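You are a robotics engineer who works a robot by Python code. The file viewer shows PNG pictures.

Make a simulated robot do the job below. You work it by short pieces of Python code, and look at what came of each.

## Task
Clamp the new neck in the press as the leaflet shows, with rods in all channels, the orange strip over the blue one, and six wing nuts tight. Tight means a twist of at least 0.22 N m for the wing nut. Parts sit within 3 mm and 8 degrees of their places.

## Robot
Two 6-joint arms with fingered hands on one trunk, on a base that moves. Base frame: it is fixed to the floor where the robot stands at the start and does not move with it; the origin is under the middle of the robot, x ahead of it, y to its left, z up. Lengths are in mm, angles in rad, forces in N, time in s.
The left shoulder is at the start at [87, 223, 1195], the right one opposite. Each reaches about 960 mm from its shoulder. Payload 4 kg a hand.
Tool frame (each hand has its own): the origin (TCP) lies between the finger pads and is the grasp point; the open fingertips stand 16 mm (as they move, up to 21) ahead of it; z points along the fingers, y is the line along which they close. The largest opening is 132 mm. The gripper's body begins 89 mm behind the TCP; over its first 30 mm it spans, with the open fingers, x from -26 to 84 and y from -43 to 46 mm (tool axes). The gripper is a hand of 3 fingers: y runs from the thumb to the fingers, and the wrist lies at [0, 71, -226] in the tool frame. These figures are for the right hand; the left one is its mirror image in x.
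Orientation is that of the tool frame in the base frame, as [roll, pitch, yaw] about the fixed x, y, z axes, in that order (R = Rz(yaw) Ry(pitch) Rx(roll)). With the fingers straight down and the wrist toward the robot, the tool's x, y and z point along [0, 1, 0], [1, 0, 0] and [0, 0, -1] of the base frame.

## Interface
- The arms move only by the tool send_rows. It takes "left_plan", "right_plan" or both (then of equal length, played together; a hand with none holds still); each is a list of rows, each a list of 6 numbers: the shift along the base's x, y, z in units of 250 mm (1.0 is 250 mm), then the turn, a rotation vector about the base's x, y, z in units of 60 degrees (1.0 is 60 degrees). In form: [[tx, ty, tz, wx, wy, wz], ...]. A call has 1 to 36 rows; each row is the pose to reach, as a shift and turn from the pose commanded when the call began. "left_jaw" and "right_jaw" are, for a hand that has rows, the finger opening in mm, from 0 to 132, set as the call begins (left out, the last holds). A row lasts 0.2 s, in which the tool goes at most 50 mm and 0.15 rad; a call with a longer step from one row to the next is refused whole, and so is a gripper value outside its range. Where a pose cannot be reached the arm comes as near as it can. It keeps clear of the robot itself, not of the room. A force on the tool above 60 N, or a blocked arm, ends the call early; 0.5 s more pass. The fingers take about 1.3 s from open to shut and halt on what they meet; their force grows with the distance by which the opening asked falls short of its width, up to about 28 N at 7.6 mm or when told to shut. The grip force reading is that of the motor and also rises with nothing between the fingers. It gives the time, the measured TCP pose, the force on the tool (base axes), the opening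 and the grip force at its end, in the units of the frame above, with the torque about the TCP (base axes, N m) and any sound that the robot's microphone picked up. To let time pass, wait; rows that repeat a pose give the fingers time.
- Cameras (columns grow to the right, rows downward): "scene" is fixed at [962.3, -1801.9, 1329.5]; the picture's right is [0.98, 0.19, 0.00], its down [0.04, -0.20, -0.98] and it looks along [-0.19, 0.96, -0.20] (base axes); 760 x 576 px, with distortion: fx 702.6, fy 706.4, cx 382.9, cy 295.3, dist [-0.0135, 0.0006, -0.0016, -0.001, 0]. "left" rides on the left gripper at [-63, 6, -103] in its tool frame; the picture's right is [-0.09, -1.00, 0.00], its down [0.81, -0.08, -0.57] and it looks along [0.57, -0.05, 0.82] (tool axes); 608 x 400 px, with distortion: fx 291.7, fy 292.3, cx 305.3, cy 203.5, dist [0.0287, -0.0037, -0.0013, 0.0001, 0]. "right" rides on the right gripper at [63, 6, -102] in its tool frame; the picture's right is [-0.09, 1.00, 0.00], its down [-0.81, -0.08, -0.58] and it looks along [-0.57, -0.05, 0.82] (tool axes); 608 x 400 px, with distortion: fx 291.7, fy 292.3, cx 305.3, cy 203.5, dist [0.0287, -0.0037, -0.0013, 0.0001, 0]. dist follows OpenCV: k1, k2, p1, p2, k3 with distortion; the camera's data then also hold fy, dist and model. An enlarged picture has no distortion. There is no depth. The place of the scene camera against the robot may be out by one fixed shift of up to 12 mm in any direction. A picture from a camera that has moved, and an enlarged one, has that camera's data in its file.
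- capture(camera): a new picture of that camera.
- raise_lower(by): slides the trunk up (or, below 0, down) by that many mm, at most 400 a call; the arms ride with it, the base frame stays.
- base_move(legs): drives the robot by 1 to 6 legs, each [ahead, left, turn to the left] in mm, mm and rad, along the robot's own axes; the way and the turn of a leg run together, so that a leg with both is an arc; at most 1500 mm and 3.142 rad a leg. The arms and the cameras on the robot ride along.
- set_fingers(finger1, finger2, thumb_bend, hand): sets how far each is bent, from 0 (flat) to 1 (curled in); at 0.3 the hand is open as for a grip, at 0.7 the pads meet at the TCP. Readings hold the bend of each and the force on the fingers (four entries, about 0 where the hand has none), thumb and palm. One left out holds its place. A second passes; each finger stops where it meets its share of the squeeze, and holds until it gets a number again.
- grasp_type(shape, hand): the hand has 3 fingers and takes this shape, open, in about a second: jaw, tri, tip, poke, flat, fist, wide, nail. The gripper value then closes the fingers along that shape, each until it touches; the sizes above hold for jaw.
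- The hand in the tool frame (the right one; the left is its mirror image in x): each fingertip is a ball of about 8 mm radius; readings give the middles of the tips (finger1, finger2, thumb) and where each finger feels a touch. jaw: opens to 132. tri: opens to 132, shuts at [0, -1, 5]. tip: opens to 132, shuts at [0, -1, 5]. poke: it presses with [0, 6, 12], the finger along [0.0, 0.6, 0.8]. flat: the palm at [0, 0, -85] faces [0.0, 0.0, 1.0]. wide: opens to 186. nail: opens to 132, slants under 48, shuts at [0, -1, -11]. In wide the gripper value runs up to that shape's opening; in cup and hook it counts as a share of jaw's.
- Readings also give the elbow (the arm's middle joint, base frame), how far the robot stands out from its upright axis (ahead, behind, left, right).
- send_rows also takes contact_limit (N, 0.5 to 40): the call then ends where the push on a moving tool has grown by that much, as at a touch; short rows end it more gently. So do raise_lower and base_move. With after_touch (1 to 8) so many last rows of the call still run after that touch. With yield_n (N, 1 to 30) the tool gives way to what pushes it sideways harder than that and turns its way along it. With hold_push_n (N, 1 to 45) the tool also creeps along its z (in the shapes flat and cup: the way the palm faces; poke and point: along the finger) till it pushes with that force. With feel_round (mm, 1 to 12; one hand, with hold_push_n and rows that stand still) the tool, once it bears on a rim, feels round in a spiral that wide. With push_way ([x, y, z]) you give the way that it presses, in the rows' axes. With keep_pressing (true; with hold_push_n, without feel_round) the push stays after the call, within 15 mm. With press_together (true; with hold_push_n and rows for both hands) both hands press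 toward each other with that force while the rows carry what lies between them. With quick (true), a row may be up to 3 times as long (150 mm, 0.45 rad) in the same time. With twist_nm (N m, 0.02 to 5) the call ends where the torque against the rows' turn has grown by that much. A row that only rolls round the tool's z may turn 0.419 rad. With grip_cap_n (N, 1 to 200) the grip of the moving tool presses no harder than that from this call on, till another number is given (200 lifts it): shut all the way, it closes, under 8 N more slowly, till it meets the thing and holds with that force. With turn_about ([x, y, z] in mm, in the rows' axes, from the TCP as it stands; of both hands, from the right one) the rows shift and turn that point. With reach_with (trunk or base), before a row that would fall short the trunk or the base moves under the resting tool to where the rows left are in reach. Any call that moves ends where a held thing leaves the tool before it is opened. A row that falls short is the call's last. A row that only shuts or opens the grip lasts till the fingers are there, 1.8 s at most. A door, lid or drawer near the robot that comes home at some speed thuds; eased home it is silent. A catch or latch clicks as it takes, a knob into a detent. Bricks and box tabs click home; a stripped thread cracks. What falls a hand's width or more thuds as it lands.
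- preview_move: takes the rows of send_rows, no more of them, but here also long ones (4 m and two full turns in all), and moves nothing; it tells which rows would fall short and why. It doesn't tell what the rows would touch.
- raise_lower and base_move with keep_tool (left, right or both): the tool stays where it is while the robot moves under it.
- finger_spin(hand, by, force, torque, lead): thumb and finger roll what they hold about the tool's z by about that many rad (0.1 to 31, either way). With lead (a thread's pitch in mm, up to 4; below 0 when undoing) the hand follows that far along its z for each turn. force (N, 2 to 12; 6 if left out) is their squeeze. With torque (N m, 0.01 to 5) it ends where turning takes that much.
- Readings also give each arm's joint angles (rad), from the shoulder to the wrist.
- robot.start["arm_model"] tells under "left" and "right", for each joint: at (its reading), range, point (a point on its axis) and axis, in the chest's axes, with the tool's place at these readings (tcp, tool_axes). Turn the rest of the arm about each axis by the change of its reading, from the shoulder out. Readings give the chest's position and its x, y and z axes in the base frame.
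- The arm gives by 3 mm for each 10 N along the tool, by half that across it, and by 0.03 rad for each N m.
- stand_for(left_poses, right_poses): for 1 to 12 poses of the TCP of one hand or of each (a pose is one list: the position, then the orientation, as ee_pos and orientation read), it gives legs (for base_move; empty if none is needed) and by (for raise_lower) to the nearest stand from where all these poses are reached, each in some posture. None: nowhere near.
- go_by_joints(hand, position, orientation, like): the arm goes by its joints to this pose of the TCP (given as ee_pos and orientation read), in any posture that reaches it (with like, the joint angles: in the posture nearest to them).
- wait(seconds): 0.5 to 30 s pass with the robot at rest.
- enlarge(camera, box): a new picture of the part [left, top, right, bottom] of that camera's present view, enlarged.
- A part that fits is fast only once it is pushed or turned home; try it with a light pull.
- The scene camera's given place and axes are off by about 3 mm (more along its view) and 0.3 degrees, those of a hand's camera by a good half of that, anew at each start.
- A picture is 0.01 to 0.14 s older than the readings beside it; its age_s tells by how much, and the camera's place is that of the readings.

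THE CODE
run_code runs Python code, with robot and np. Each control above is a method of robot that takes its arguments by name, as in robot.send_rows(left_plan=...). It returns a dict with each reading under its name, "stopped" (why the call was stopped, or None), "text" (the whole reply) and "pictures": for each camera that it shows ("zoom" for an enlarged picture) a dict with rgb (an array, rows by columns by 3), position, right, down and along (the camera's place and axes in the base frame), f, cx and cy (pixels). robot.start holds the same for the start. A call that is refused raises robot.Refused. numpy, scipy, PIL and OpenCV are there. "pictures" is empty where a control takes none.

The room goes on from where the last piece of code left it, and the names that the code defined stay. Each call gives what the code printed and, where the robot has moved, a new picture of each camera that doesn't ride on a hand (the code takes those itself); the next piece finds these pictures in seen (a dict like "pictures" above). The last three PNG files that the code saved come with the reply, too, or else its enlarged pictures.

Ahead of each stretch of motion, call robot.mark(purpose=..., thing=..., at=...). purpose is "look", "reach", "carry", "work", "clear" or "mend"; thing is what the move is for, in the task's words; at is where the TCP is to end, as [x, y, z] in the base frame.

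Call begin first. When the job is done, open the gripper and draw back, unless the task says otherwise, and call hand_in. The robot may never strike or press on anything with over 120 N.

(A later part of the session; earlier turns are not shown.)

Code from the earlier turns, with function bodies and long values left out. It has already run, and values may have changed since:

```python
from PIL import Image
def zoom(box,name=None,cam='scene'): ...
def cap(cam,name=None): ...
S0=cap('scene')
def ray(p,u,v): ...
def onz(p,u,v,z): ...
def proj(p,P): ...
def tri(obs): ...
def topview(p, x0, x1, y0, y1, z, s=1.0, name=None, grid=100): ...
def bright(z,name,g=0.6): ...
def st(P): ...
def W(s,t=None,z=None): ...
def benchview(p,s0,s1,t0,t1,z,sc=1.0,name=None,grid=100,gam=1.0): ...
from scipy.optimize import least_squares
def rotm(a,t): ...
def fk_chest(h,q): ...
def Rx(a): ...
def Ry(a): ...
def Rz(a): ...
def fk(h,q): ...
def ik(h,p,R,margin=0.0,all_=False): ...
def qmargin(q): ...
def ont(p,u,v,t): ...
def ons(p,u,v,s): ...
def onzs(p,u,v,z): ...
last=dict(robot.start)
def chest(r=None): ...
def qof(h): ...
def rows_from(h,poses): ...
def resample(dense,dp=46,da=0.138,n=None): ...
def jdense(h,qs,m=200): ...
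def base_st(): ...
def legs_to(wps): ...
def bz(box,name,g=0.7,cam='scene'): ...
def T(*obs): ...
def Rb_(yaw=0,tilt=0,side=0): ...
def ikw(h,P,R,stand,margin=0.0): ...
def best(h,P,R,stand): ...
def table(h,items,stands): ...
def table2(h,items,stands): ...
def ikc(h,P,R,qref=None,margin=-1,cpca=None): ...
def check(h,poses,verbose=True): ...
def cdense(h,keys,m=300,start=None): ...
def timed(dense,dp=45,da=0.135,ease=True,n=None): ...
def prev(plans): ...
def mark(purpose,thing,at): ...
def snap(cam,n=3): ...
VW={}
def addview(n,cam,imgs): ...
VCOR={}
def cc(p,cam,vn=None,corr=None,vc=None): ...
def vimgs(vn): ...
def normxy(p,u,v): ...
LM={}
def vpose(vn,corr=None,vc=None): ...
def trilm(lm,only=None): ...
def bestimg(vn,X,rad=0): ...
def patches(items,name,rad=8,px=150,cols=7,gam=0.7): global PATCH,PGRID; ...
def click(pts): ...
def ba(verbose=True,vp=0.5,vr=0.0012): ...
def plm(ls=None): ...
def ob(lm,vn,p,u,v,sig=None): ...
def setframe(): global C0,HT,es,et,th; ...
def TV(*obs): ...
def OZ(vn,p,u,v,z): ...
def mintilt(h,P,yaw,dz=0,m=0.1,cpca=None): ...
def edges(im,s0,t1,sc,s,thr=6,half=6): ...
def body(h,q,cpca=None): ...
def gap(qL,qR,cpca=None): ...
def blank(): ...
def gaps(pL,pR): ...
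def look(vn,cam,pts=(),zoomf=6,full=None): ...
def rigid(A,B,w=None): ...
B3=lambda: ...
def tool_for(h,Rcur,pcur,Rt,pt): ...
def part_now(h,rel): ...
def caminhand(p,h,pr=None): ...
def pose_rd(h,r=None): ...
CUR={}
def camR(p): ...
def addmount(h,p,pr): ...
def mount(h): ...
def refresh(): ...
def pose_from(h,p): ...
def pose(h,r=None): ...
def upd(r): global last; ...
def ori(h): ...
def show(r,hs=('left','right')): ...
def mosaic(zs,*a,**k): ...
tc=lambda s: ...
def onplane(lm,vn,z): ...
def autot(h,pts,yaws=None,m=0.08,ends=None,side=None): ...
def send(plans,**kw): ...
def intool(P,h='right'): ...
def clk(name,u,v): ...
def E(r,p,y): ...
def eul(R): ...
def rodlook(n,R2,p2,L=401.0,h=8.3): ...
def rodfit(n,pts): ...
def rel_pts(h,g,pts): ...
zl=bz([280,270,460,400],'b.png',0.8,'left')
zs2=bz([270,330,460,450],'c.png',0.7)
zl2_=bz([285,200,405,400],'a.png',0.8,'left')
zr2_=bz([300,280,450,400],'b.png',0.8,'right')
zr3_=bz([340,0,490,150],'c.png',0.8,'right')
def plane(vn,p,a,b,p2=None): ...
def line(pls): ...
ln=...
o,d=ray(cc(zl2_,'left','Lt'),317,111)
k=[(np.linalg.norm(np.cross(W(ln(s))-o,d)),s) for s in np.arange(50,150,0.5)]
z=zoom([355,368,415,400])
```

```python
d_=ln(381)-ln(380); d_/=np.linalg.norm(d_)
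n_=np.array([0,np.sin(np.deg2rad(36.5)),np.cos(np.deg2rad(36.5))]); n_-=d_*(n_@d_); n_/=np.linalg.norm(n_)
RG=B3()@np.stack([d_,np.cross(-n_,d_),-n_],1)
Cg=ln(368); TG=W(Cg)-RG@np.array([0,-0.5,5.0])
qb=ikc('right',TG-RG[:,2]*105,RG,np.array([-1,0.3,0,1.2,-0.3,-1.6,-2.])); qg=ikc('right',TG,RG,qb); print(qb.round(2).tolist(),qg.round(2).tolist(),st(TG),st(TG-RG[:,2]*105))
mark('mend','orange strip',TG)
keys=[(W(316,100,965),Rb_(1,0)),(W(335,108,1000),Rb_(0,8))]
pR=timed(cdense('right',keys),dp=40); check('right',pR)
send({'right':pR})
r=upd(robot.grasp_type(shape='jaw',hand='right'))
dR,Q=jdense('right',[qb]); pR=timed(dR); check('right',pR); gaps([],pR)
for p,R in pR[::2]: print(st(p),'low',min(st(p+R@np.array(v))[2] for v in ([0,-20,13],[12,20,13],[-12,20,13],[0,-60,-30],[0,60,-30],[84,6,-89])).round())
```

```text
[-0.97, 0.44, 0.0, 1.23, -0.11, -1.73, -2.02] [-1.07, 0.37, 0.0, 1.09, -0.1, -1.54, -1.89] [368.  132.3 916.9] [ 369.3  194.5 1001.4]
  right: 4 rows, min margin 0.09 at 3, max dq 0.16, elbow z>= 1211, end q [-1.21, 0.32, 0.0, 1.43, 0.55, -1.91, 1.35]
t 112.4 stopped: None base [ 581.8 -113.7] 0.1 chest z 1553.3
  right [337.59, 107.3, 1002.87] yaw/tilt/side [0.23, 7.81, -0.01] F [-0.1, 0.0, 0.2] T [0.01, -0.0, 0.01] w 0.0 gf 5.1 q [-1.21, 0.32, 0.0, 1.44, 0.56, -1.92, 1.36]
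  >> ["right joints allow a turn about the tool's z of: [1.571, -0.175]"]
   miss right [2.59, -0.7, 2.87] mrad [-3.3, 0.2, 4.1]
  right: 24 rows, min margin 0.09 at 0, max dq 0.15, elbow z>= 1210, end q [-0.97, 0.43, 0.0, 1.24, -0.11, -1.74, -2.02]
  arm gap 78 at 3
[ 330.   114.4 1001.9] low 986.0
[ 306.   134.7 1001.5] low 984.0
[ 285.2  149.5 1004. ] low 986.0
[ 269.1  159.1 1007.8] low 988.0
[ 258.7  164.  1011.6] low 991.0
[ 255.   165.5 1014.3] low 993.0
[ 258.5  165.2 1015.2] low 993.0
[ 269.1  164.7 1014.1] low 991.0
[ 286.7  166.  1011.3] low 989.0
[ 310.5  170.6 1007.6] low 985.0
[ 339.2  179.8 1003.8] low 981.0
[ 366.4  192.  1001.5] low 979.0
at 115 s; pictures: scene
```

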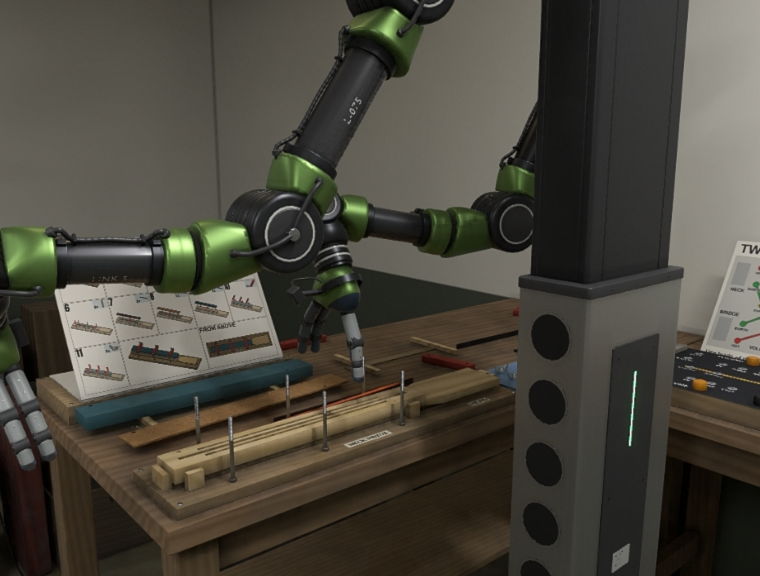

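```python
n=len(dR); dR2=[(p+np.array([0,0,18*np.sin(np.pi*min(1,i/(n-1)))**0.5]),R) for i,(p,R) in enumerate(dR)]
dR2+=[(TG-RG[:,2]*x,RG) for x in np.linspace(104,18,60)]
pR=timed(dR2,dp=35); check('right',pR); gaps([],pR)
if prev({'right':pR}):
    send({'right':pR},right_jaw=16); print(last['right_fingertips'])
    Ru=CUR['right'][0]; Image.fromarray(Ru['rgb']).save('a.png'); addview('Ru','right',[Ru]+snap('right'))
    zu=bz([300,365,400,425],'b.png',0.6); zlu=bz([300,300,400,400],'c.png',0.8,'left')
```

```text
right: 27 rows, min margin 0.07 at 0, max dq 0.15, elbow z>= 1211, end q [-1.06, 0.37, 0.0, 1.12, -0.1, -1.57, -1.91]
  arm gap 70 at 4
every row is in reach
t 120.6 stopped: None base [ 581.7 -113.6] 0.1 chest z 1553.3
  right [368.41, 144.7, 930.29] yaw/tilt/side [165.09, 35.77, -7.89] F [-0.2, 0.5, -0.2] T [-0.04, -0.02, -0.02] w 17.2 gf 0.2 q [-1.06, 0.38, 0.0, 1.11, -0.1, -1.57, -1.91]
  >> ["right joints allow a turn about the tool's z of: [1.047, -1.047]"]
   miss right [0.22, 1.72, -1.06] mrad [-2.8, -0.8, -7.1]
[[11.5, 16.4, 6.1], [-11.1, 16.4, 4.9], [0.1, -17.5, 3.9]]
snap 6.5 s
at 121 s; pictures: scene, a.png, b.png, c.png
```

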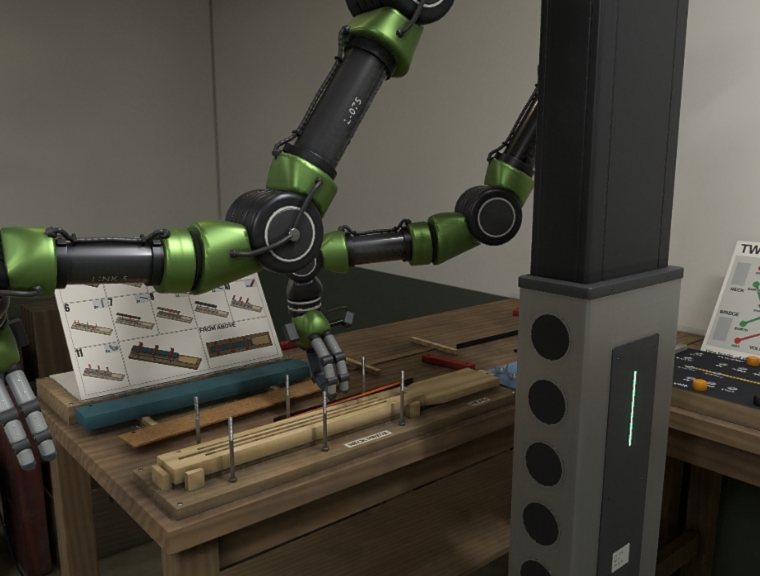

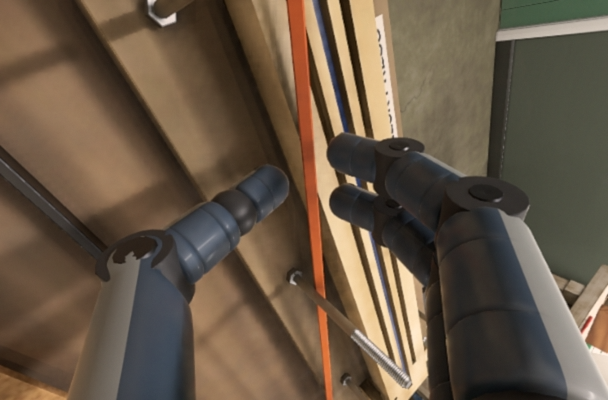

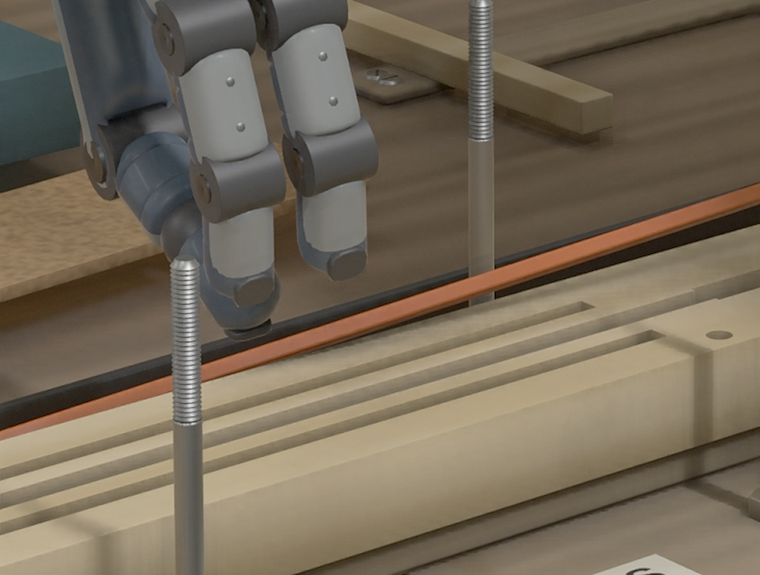

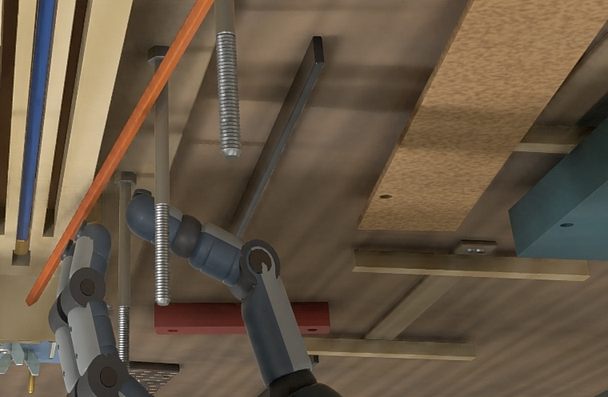

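```python
addview('Su','scene',[S0,zu]); addview('Lu','left',[CUR['left'][0],zlu])
from scipy.ndimage import map_coordinates
def orange(c): 
    c=c.astype(float); return (c[...,0]-c[...,1])/(c[...,0]+12)
def midline(vn,X,D,score,thr,half=9,skipfull=True):
    b=bestimg(vn,X,half)
    if b is None or 'dist' in b[1]: return None
    _,p0,p,uv=b; u2=proj(p,X+D*3); tdir=(u2-uv)/np.linalg.norm(u2-uv); nn=np.array([-tdir[1],tdir[0]])
    k=p['f']/((X-p['position'])@p['along']); xs=np.arange(-half*k,half*k,0.25)
    pr=np.mean([np.stack([map_coordinates(p['rgb'][...,c].astype(float),[uv[1]+xs*nn[1]+j*tdir[1],uv[0]+xs*nn[0]+j*tdir[0]],order=1) for c in range(3)],-1) for j in range(-3,4)],0)
    m=score(pr)>thr
    if not m.any(): return None
    lab=np.cumsum(np.r_[0,np.diff(m.astype(int))!=0]); runs=[np.where((lab==i)&m)[0] for i in np.unique(lab[m])]; r=max(runs,key=len)
    c=(xs[r[0]]+xs[r[-1]])/2; w=(xs[r[-1]]-xs[r[0]])/k
    return p,uv+c*nn,w,c/k
def fitline(ln,items,score,thr,wr=(3,8.5),half=9):
    rays=[]
    for vn,ss in items:
        o_=[]
        for s in ss:
            X=W(ln(s)); D=W(ln(s+1))-X; m=midline(vn,X,D,score,thr,half)
            if m is None: continue
            o_.append((s,round(m[2],1),round(m[3],1)))
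            if wr[0]<m[2]<wr[1]: rays.append(ray(m[0],*m[1]))
        print(vn,[tuple(float(x) for x in a) for a in o_])
    def res(x):
        P=W(300,x[0],x[1]); D=B3()@np.array([1,x[2],x[3]]); return np.array([(lambda n:(P-o)@n/np.linalg.norm(n))(np.cross(D,d)) for o,d in rays])
    a=ln(300); b=ln(301)-a; so=least_squares(res,[a[1],a[2],b[1],b[2]],loss='soft_l1',f_scale=0.3,x_scale=[1,1,.01,.01]); x=so.x
    print('res',so.fun.round(2).tolist(),'yaw',np.rad2deg(np.arctan(x[2])).round(2),'pitch up',np.rad2deg(np.arctan(x[3])).round(2))
    return lambda s:np.array([s,x[0]+x[2]*(s-300),x[1]+x[3]*(s-300)])
ln2=fitline(ln,[('Ru',(420,400,380,355,330,310,240)),('Su',(320,350,380,410,440)),('Lu',(230,260,300,340,370,460,480)),('Rt',(255,300,430,460,480))],orange,0.42)
print(ln(368),ln2(368))
```

```text
Ru [(420.0, 6.0, -0.3), (400.0, 5.8, -0.7), (355.0, 5.8, -1.3), (330.0, 6.3, -1.6), (310.0, 6.4, -1.7), (240.0, 6.0, -2.7)]
Su [(320.0, 2.9, 0.4), (350.0, 4.1, 0.7), (380.0, 4.5, 0.5), (410.0, 4.6, 0.3), (440.0, 4.5, -0.0)]
Lu [(230.0, 4.8, 0.7), (260.0, 5.1, 0.7), (300.0, 5.4, 0.6), (340.0, 5.4, 0.8), (370.0, 5.1, 0.6), (460.0, 5.0, 0.7), (480.0, 4.7, 0.7)]
Rt [(255.0, 6.1, 0.3), (300.0, 6.0, 0.5), (430.0, 6.1, 0.8), (460.0, 6.2, 0.9), (480.0, 6.1, 0.9)]
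res [-0.36, -0.4, -0.36, -0.23, -0.05, 0.1, -0.68, -0.51, -0.46, -0.45, 0.03, -0.01, -0.01, 0.15, -0.06, 0.13, 0.15, 0.24, 0.24, 0.21, 0.21, 0.19] yaw -10.36 pitch up 7.28
[368.  129.7 912.5] [368.  129.8 911.2]
at 121 s; pictures: none, as the robot has not moved
```

```python
d_=ln2(381)-ln2(380); d_/=np.linalg.norm(d_)
n_=np.array([0,np.sin(np.deg2rad(36.5)),np.cos(np.deg2rad(36.5))]); n_-=d_*(n_@d_); n_/=np.linalg.norm(n_)
RG=B3()@np.stack([d_,np.cross(-n_,d_),-n_],1)
Cg=ln2(376)+0.6*n_; TG=W(Cg)-RG@np.array([0,-0.5,5.0])
pR=timed(cdense('right',[(TG-RG[:,2]*9,RG),(TG,RG)]),dp=6); check('right',pR)
send({'right':pR},contact_limit=3)
p,R=pose('right'); print('strip centre in tool',(R.T@(W(ln2(376))-p)).round(2).tolist(),last.get('right_touch'))
z=bz([240,100,400,240],'a.png',0.8,'right'); z=bz([315,375,375,415],'b.png',0.6); z=bz([300,330,370,390],'c.png',0.8,'left')
```

```text
right: 6 rows, min margin 0.43 at 1, max dq 0.01, elbow z>= 1215, end q [-1.07, 0.35, 0.0, 1.11, -0.11, -1.56, -1.89]
t 122.2 stopped: None base [ 581.7 -113.6] 0.1 chest z 1553.3
  right [375.2, 130.84, 916.06] yaw/tilt/side [165.01, 35.5, -8.79] F [0.2, 0.0, -0.1] T [-0.02, 0.01, -0.02] w 17.2 gf 0.0 q [-1.08, 0.36, 0.0, 1.1, -0.11, -1.55, -1.89]
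  >> ["right joints allow a turn about the tool's z of: [1.047, -1.047]"]
   miss right [-0.73, -0.42, -0.97] mrad [-0.1, 0.4, 8.7]
strip centre in tool [0.73, -0.42, 4.57] None
at 122 s; pictures: scene, a.png, b.png, c.png
```

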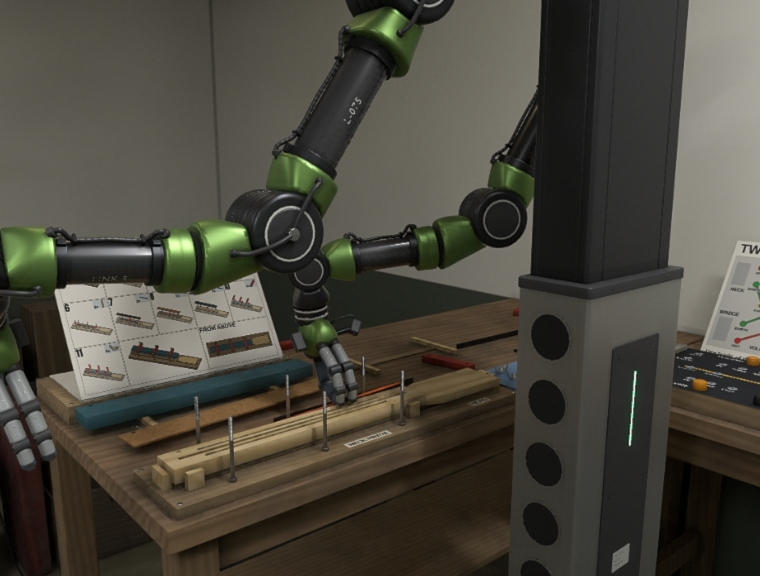

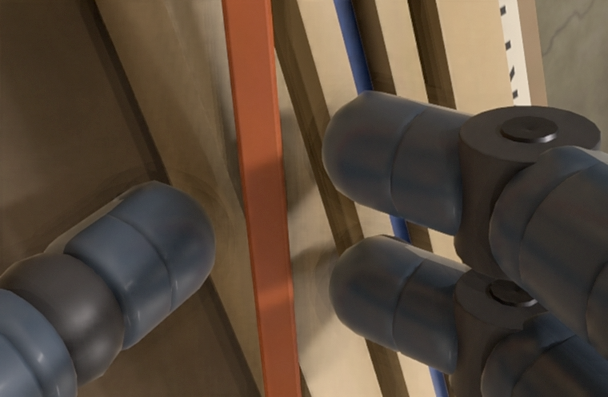

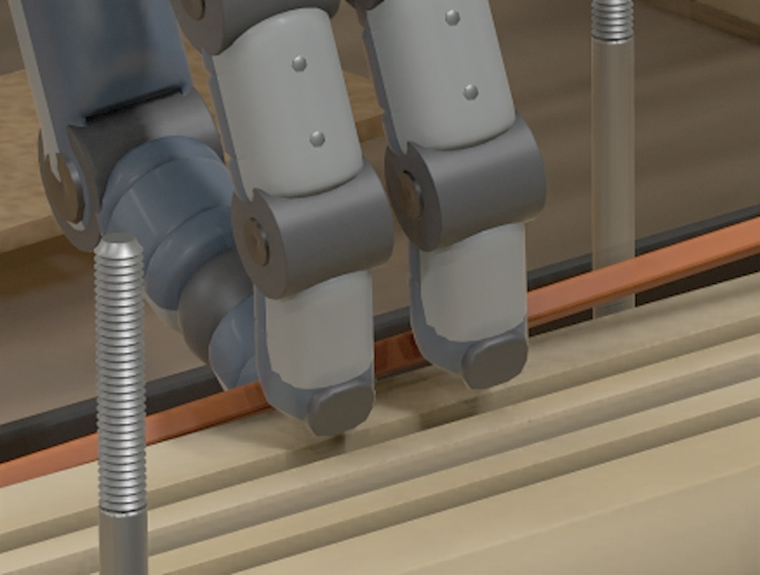

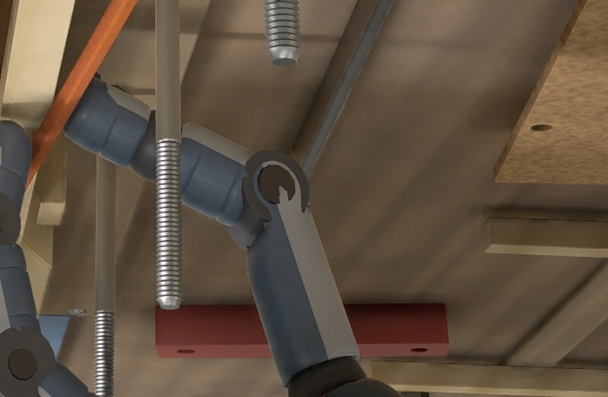

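```python
p,R=pose('right')
send({'right':[(p+np.array([0,0,0.8]),R)]},right_jaw=0,grip_cap_n=16)
print(last['right_finger forces'],last.get('right_touch'),last['right_fingertips'])
z=bz([240,100,400,240],'a.png',0.8,'right'); z=bz([315,375,375,415],'b.png',0.6); z=bz([285,200,405,400],'c.png',0.8,'left')
```

```text
t 123.6 stopped: None base [ 581.7 -113.6] 0.1 chest z 1553.2
  right [375.06, 131.35, 916.03] yaw/tilt/side [165.28, 35.5, -8.6] F [-1.3, 0.5, 0.2] T [-0.0, 0.09, 0.17] w 3.7 gf 15.7 q [-1.08, 0.36, 0.0, 1.1, -0.11, -1.55, -1.9]
  >> ["right joints allow a turn about the tool's z of: [1.047, -1.047]"]
   miss right [-0.13, 0.51, -0.84] mrad [0.7, 2.5, 2.9]
[6.4, 7.8, 0.0, 0.0, 13.7, 0.0] [[6.4, 6.7, 15.4], [-15.9, 9.9, 14.3], [4.0, -7.3, 11.2]] [[11.9, 7.9, 5.7], [-12.9, 11.8, 5.9], [0.7, -10.0, 3.1]]
at 124 s; pictures: scene, a.png, b.png, c.png
```

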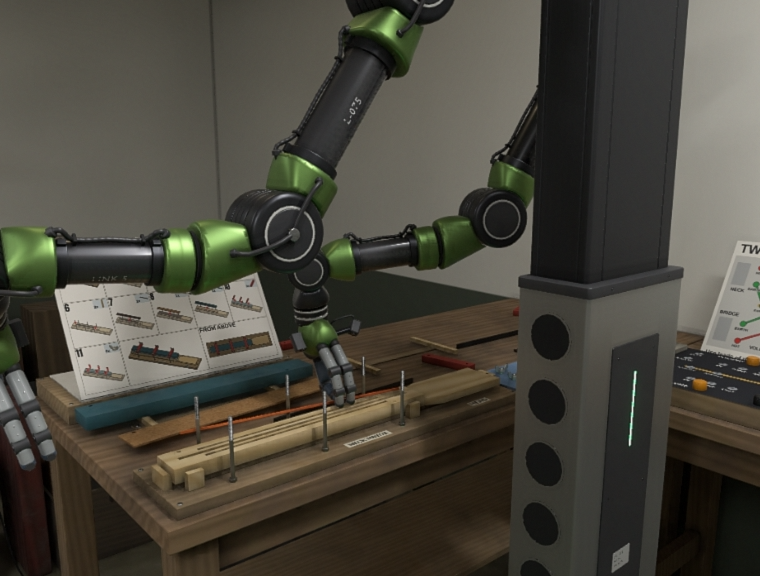

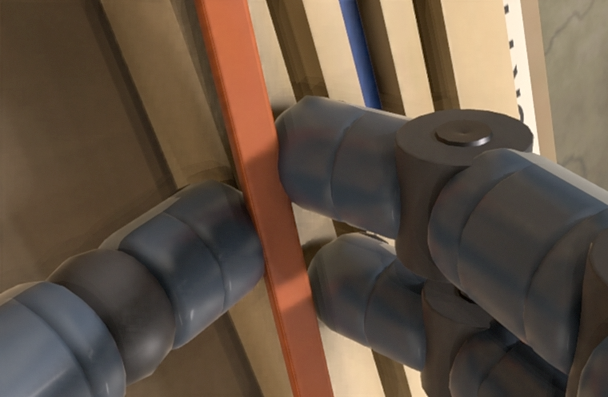

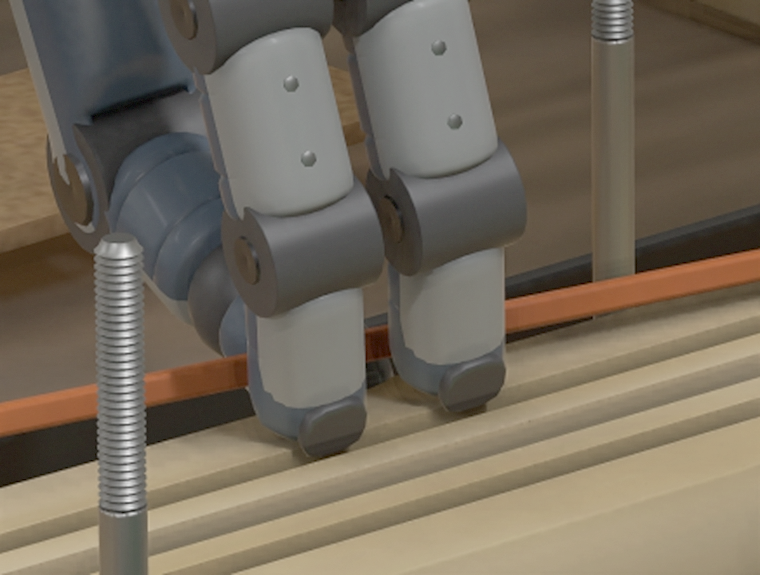

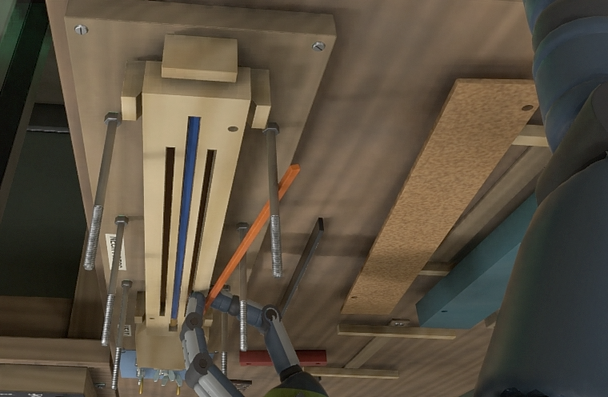

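```python
p,R=pose('right'); up=np.array([0,0,1.])
send({'right':[(p+up*d,R) for d in (2,4,7,10,14)]})
print(last['right_finger forces'],last.get('right_touch'),last['right_fingertips'])
z=bz([240,100,400,240],'a.png',0.8,'right'); z=bz([190,360,420,450],'b.png',0.6); z=bz([285,200,405,400],'c.png',0.8,'left')
```

```text
t 125.1 stopped: None base [ 581.8 -113.7] 0.1 chest z 1553.2
  right [375.71, 129.69, 930.77] yaw/tilt/side [165.24, 35.31, -8.69] F [0.1, -0.4, -6.3] T [0.19, -0.04, 0.21] w 3.1 gf 15.8 q [-1.08, 0.35, 0.0, 1.16, -0.11, -1.6, -1.9]
  >> ["right joints allow a turn about the tool's z of: [1.222, -1.047]"]
   miss right [0.64, -1.66, 0.75] mrad [3.0, -2.1, 0.2]
[7.2, 10.4, 0.1, 0.0, 16.3, 0.1] [[7.4, 7.2, 15.3], [-16.1, 11.1, 14.8], [4.8, -7.1, 11.9]] [[11.9, 7.9, 5.7], [-12.4, 12.1, 6.0], [0.3, -8.0, 1.6]]
at 125 s; pictures: scene, a.png, b.png, c.png
```

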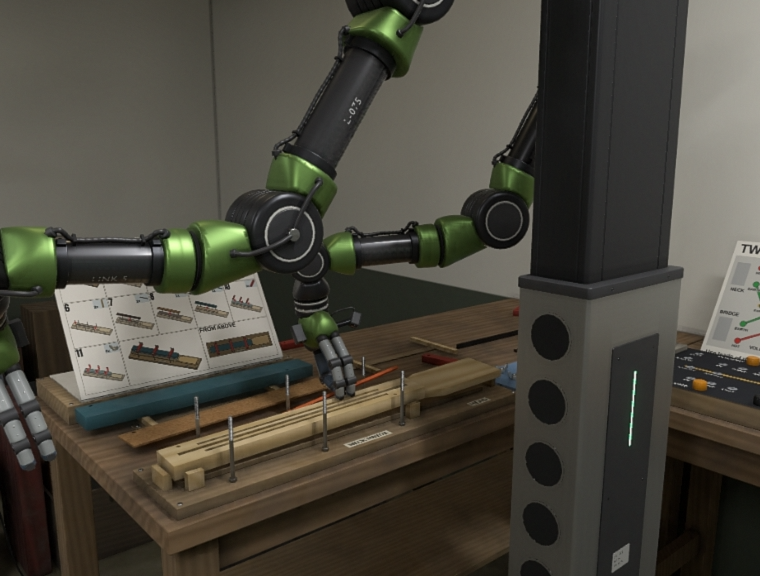

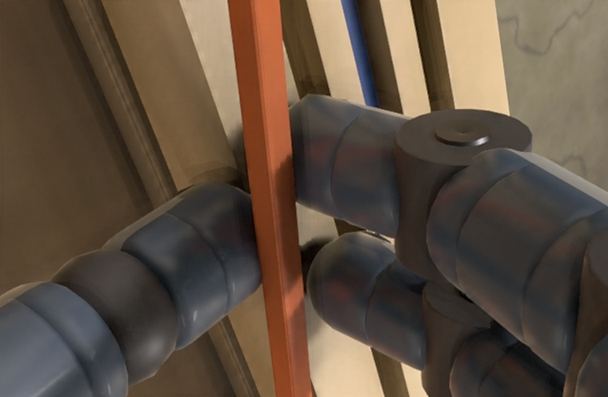

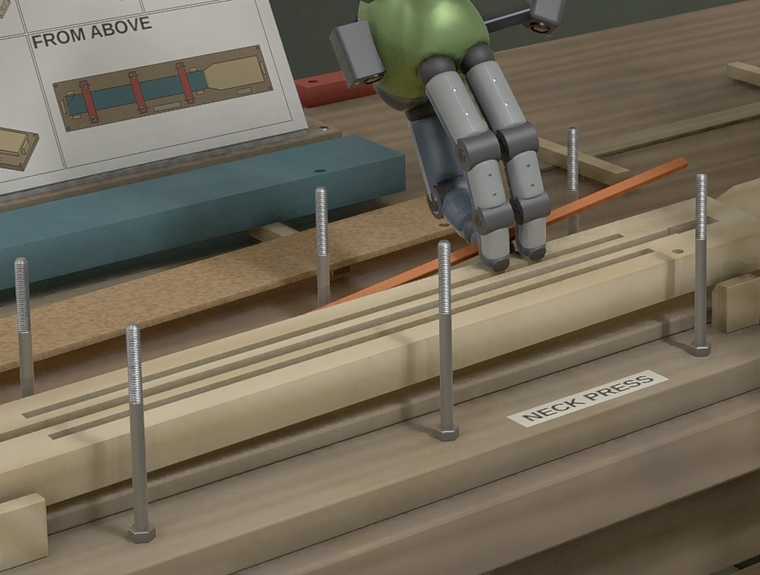

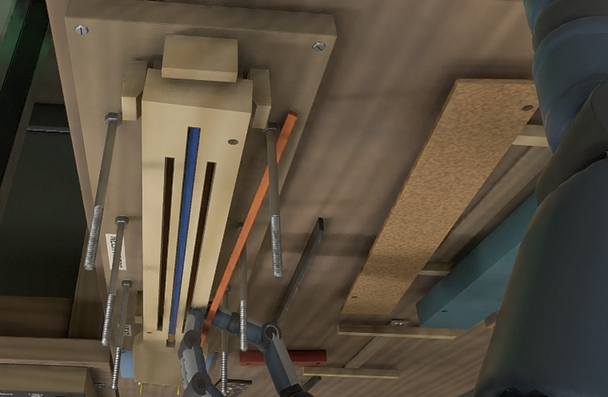

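```python
p,R=pose('right'); P=st(p)
tgt=W(375.1,130.6,915.2)
send({'right':[(p+(tgt-p)*f,R) for f in (0.2,0.4,0.6,0.8,0.92,1.0)]})
print(last['right_finger forces'],last.get('right_touch'),last['right_fingertips'])
z=bz([240,100,400,240],'a.png',0.8,'right'); z=bz([140,360,520,500],'b.png',0.6); z=bz([285,200,405,400],'c.png',0.8,'left')
```

```text
t 126.6 stopped: None base [ 581.8 -113.6] 0.1 chest z 1553.3
  right [374.64, 131.9, 916.28] yaw/tilt/side [165.02, 35.67, -8.54] F [1.5, 1.2, -3.2] T [0.04, 0.02, 0.21] w 3.1 gf 15.6 q [-1.07, 0.36, 0.0, 1.1, -0.1, -1.55, -1.89]
  >> ["right joints allow a turn about the tool's z of: [1.047, -1.047]"]
   miss right [-0.46, 1.3, 1.08] mrad [-5.7, 3.7, -5.4]
[6.0, 7.9, 0.0, 0.0, 13.8, 0.0] [[7.8, 7.1, 15.9], [-16.2, 11.6, 14.8], [3.8, -6.8, 10.8]] [[11.9, 7.9, 5.7], [-12.4, 12.1, 6.0], [0.3, -8.0, 1.6]]
at 127 s; pictures: scene, a.png, b.png, c.png
```

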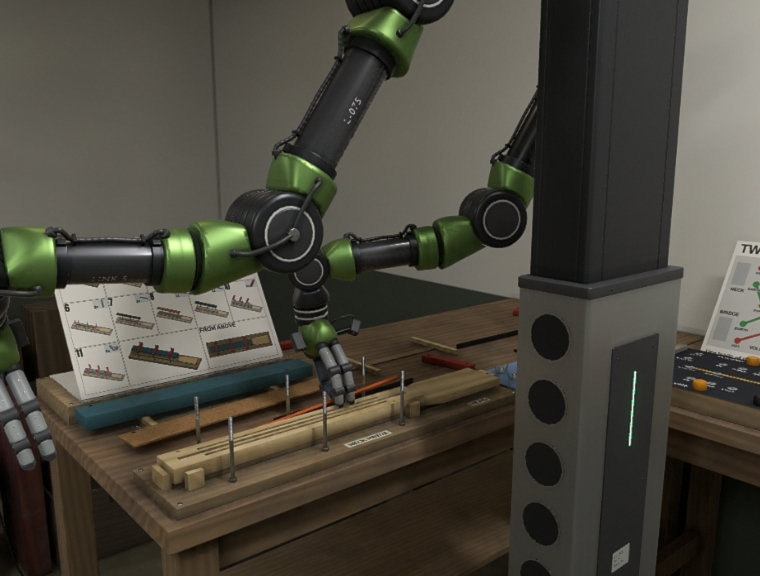

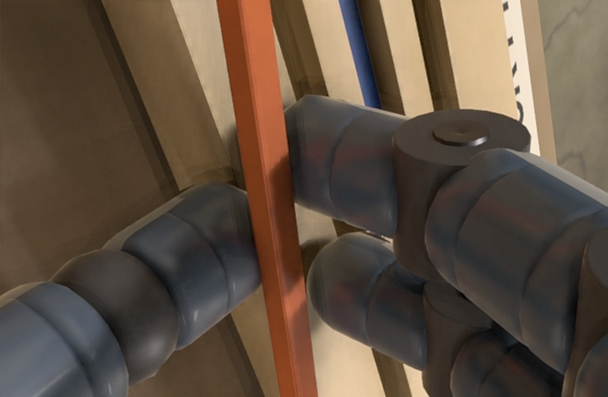

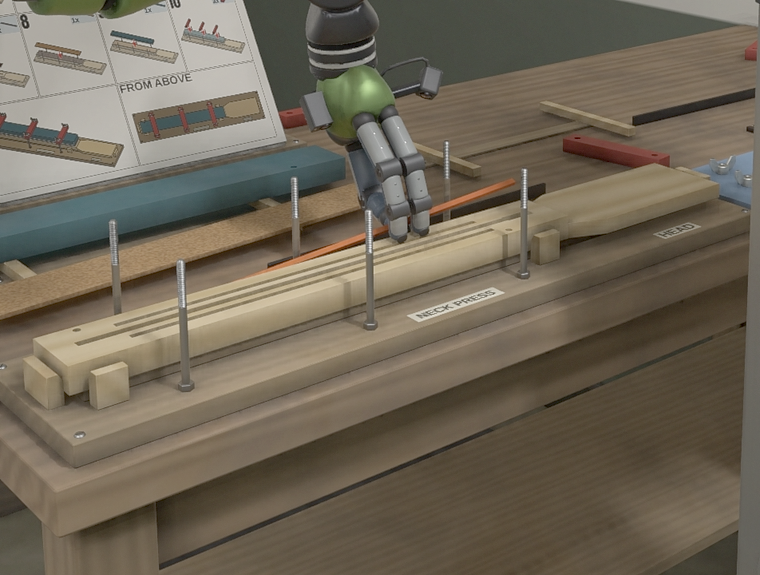

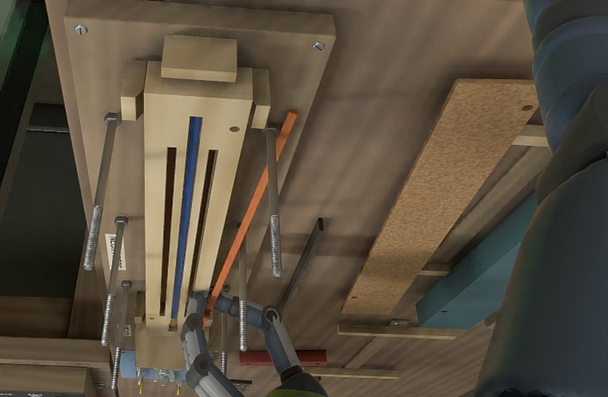

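```python
ln3=lambda s:np.array([s,163-(s-97)*0.113,879.5+(s-97)*0.14])
look('Lv','left',[W(ln3(s)) for s in (97,150,200,250,300)]); look('Sv','scene',[W(ln3(s)) for s in (260,330,420,485)]); look('Rv','right',[W(ln3(s)) for s in (420,400,345,320,250,220,190)])
for k in ('Lv',): VCOR[k]=VCOR['Lq'].copy()
ln3=fitline(ln3,[('Rv',(420,400,345,320,250,220,190)),('Sv',(265,300,320,345,430,470)),('Lv',(110,140,200,230,260,300))],orange,0.42)
print([ln3(s).round(1).tolist() for s in (97,200,220,240,376,490)])
z=bz([335,245,365,275],'a.png',0.7,'left'); z=bz([380,368,408,389],'b.png',0.6); zhe=z
look('Rv','right',[W(ln3(410))]); z=bz([270,20,340,90],'c.png',0.7,'right')
```

```text
Rv [(420.0, 6.1, -0.5), (400.0, 6.0, -0.6), (345.0, 6.0, -0.7), (320.0, 6.2, -0.7), (250.0, 0.5, 1.8), (220.0, 5.3, -1.2), (190.0, 5.8, -1.1)]
Sv [(265.0, 4.0, -1.8), (300.0, 6.4, -0.3), (320.0, 6.1, 0.1), (345.0, 0.9, 2.7), (430.0, 6.3, 0.2), (470.0, 6.1, 0.4)]
Lv [(110.0, 5.7, -0.8), (140.0, 2.7, -2.1), (200.0, 5.7, -0.4), (230.0, 5.8, -0.5), (260.0, 5.9, -0.4), (300.0, 6.0, -0.2)]
res [0.02, -0.04, -0.04, -0.01, -0.31, -0.07, -1.92, -0.44, -0.01, -0.01, 0.11, 0.04, 0.21, 0.08, 0.06, 0.25] yaw -6.58 pitch up 7.99
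[[97.0, 164.1, 879.0], [200.0, 152.2, 893.4], [220.0, 149.9, 896.2], [240.0, 147.6, 899.0], [376.0, 131.9, 918.1], [490.0, 118.8, 934.1]]
at 127 s; pictures: a.png, b.png, c.png
```

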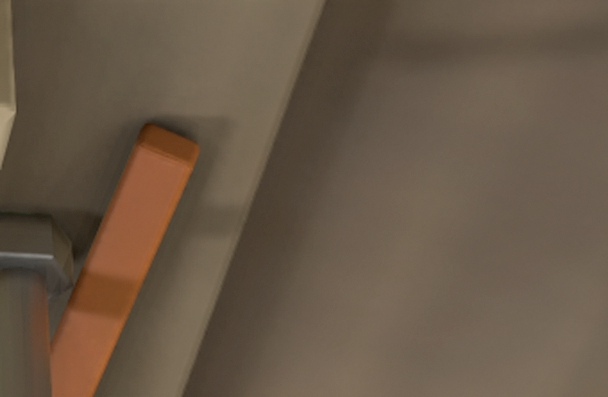

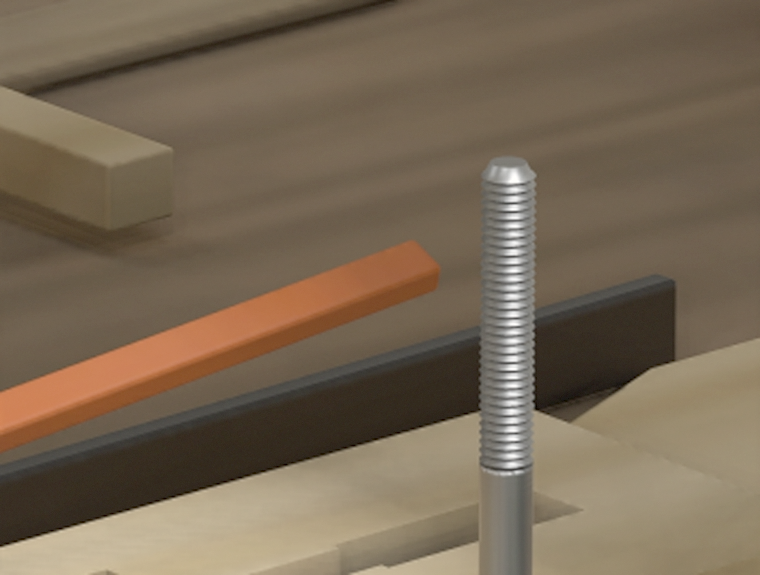

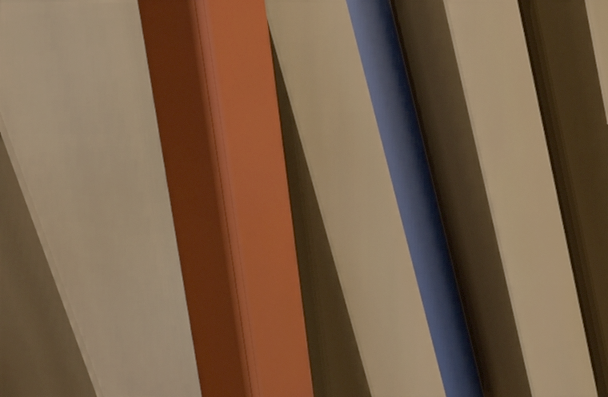

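```python
p,R=pose('right')
send({'right':[(p,R)]*3},grip_cap_n=1)
print(last['right_finger forces'],last.get('right_touch'),last['right_fingertips'])
p,R=pose('right')
send({'right':[(p+up*d+B3()@np.array([0,0.06*d,0]),R) for d in (1.5,3,5,7.5,10,12)]},contact_limit=3.5)
print(last['right_finger forces'],last.get('right_touch'),last['right_fingertips'])
z=bz([240,100,400,240],'a.png',0.8,'right'); z=bz([190,360,420,450],'b.png',0.6); z=bz([285,200,405,400],'c.png',0.8,'left')
```

```text
t 127.8 stopped: None base [ 581.7 -113.6] 0.1 chest z 1553.3
  right [374.73, 132.11, 918.97] yaw/tilt/side [164.76, 35.7, -8.5] F [0.2, 0.0, 1.0] T [0.0, 0.01, 0.0] w 3.1 gf 0.6 q [-1.07, 0.36, 0.0, 1.1, -0.1, -1.55, -1.89]
  >> ["right joints allow a turn about the tool's z of: [1.047, -1.047]"]
   miss right [0.09, 0.2, 2.69] mrad [-0.3, 0.8, -5.0]
[0.0, 1.6, 0.0, 0.1, 0.6, 0.0] [None, [-14.9, 9.9, 14.0], [0.7, -2.8, 8.0]] [[11.3, 7.0, 5.1], [-11.4, 11.4, 5.5], [0.4, -10.1, 2.9]]
t 129.7 stopped: None base [ 581.8 -113.7] 0.1 chest z 1553.2
  right [374.98, 132.54, 929.1] yaw/tilt/side [164.64, 35.71, -8.6] F [0.0, -0.4, -0.3] T [-0.03, -0.03, 0.02] w 0.0 gf 1.4 q [-1.07, 0.35, 0.0, 1.14, -0.1, -1.59, -1.89]
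  >> ["right joints allow a turn about the tool's z of: [1.047, -1.047]"]
   miss right [0.24, -0.29, -1.87] mrad [-0.5, -1.4, -1.1]
[0.1, 0.0, 0.1, 0.1, 0.0, 0.1] None [[11.8, 4.7, 5.1], [-12.4, 5.8, 4.4], [0.5, -6.9, 4.2]]
at 130 s; pictures: scene, a.png, b.png, c.png
```

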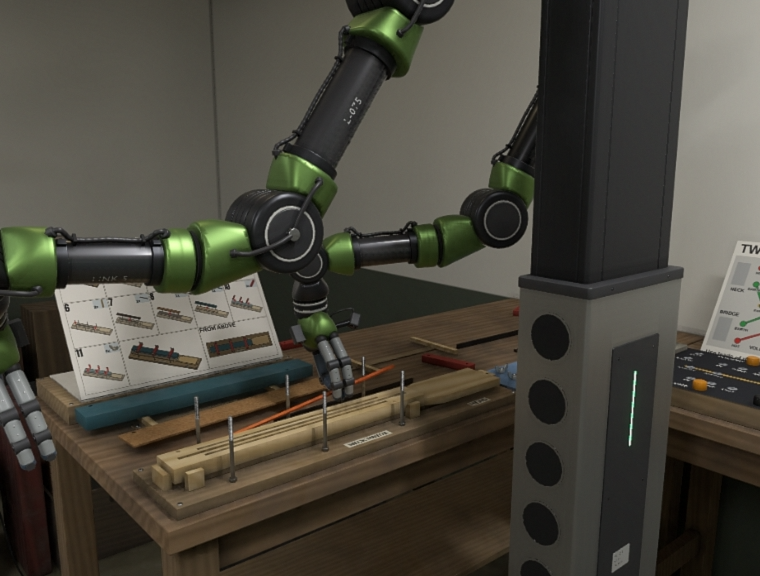

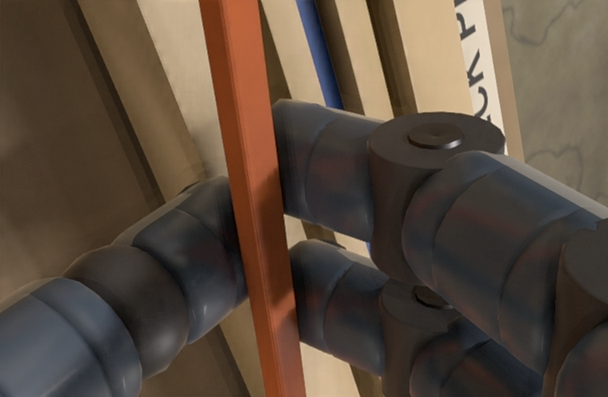

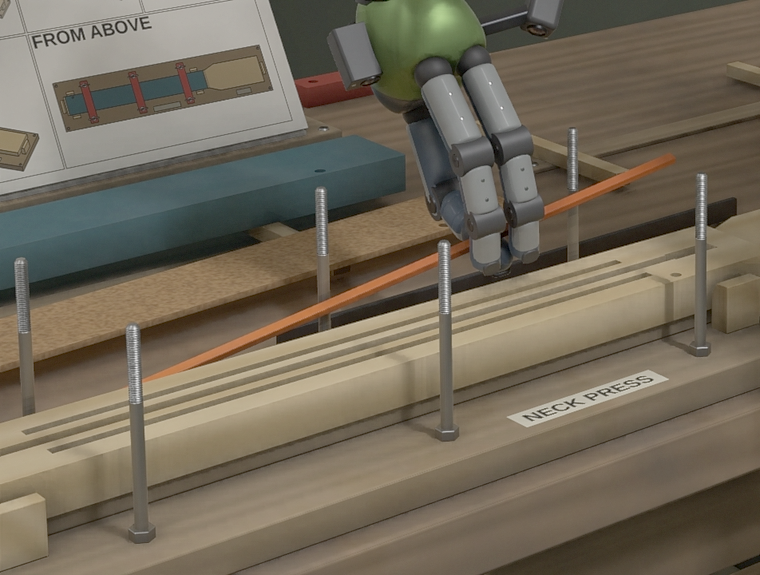

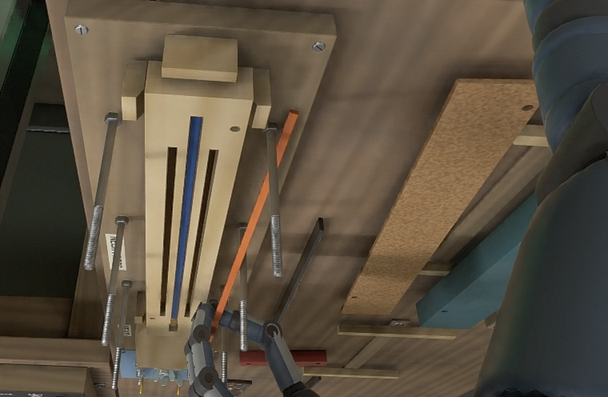

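```python
p,R=pose('right')
tg=(p+B3()@np.array([-4,-3,38]),R)
send({'right':timed(cdense('right',[tg]),dp=6)})
z=bz([240,100,400,240],'a.png',0.8,'right'); z=bz([190,340,420,450],'b.png',0.6); z=bz([285,200,405,400],'c.png',0.8,'left')
```

```text
t 131.8 stopped: None base [ 581.7 -113.6] 0.1 chest z 1553.3
  right [370.28, 129.51, 966.03] yaw/tilt/side [164.51, 35.7, -8.67] F [1.0, 0.3, 0.3] T [0.01, -0.01, 0.02] w 0.0 gf 1.3 q [-1.08, 0.34, 0.0, 1.27, -0.1, -1.7, -1.9]
  >> ["right joints allow a turn about the tool's z of: [0.698, -1.047]"]
   miss right [-0.7, -0.03, -1.07] mrad [-0.1, -1.0, -1.6]
at 132 s; pictures: scene, a.png, b.png, c.png
```

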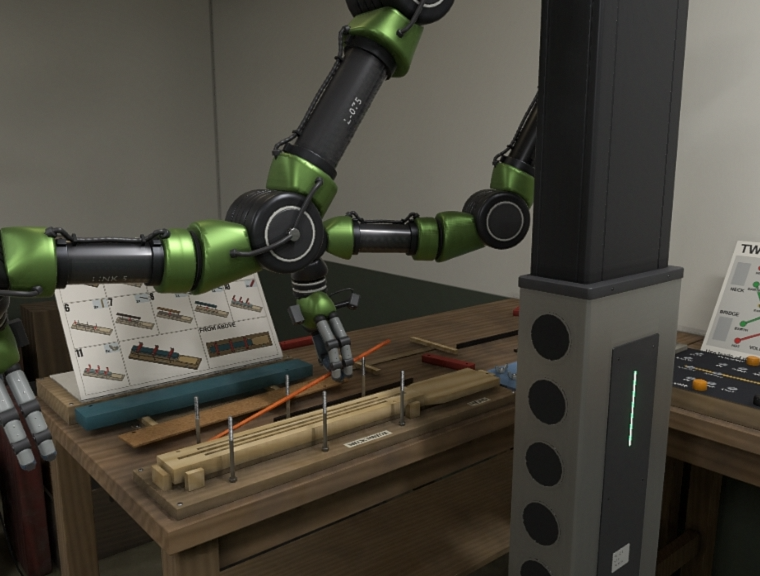

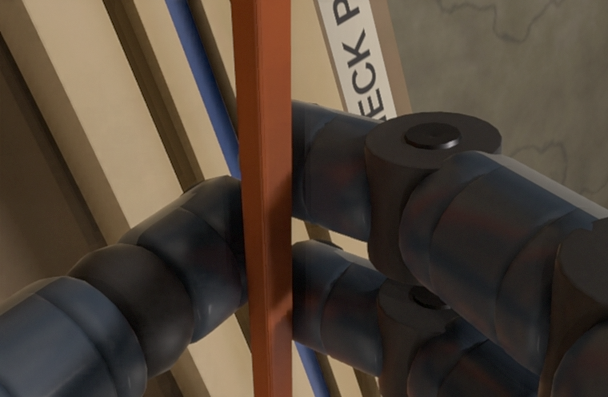

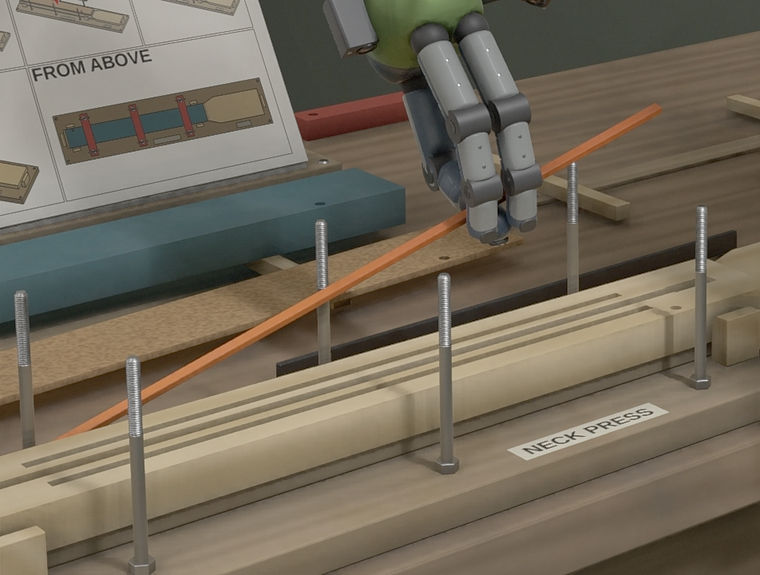

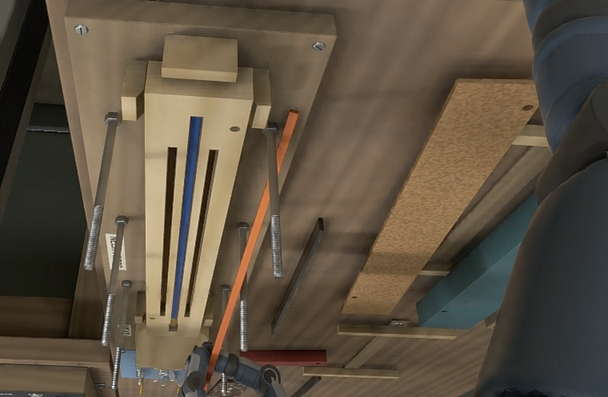

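```python
ln4=lambda s:np.array([s,164-(s-97)*0.115,879.5+(s-97)*0.338])
look('Lw','left',[W(ln4(s)) for s in (97,150,200,250,300)]+[LM[k] for k in ('pA','cH','sHN','sHF','B1N','B1F','pB')]+[W(s,100,909) for s in (160,260,380)]); look('Sw','scene',[W(ln4(s)) for s in (160,220,300,420,470)]+[LM['pB'],LM['pA']]); look('Rw','right',[W(ln4(s)) for s in (405,345,320,250,220,190)])
VCOR['Lw']=VCOR['Lq'].copy()
ln4=fitline(ln4,[('Rw',(405,395,340,320,300,220,190,150)),('Sw',(150,170,220,250,300,330,430,460)),('Lw',(110,180,200,230,260,300))],orange,0.42,wr=(4.5,8))
print([ln4(s).round(1).tolist() for s in (97,200,220,240,370,470)])
pp=vimgs('Lw')[0]; u,v=proj(pp,W(ln4(98))); zhl=bz([int(u-12),int(v-8),int(u+12),int(v+8)],'a.png',0.7,'left')
pp=vimgs('Sw')[0]; u,v=proj(pp,W(ln4(470))); zhs=bz([int(u-12),int(v-9),int(u+12),int(v+9)],'b.png',0.6)
patches([(l,'Lw') for l in ('pA','cH','sHN','sHF','B1N','B1F','pB')]+[('pA','Sw'),('pB','Sw')],'c.png',rad=6,cols=5)
```

```text
Rw [(405.0, 6.0, -1.8), (340.0, 6.1, -1.4), (320.0, 6.0, -1.4), (300.0, 6.0, -1.3), (220.0, 5.7, -1.0), (190.0, 6.0, -0.7), (150.0, 5.9, -0.4)]
Sw [(150.0, 3.3, -0.8), (170.0, 3.4, -0.7), (220.0, 5.6, 1.0), (250.0, 6.4, 1.3), (300.0, 6.0, 1.3), (330.0, 6.0, 1.4), (430.0, 6.0, 1.9), (460.0, 5.9, 2.0)]
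Lw [(110.0, 6.0, 0.1), (180.0, 5.9, 0.1), (200.0, 5.9, 0.2), (230.0, 5.9, 0.3), (260.0, 6.0, 0.2), (300.0, 6.0, 0.3)]
res [-0.04, 0.06, 0.01, -0.03, -0.09, 0.05, 0.08, -0.0, 0.23, -0.05, -0.09, -0.0, -0.01, -0.05, -0.06, 0.02, 0.04, -0.07, 0.07] yaw -6.46 pitch up 18.35
[[97.0, 164.0, 879.0], [200.0, 152.3, 913.2], [220.0, 150.1, 919.8], [240.0, 147.8, 926.4], [370.0, 133.1, 969.6], [470.0, 121.8, 1002.7]]
at 132 s; pictures: a.png, b.png, c.png
```

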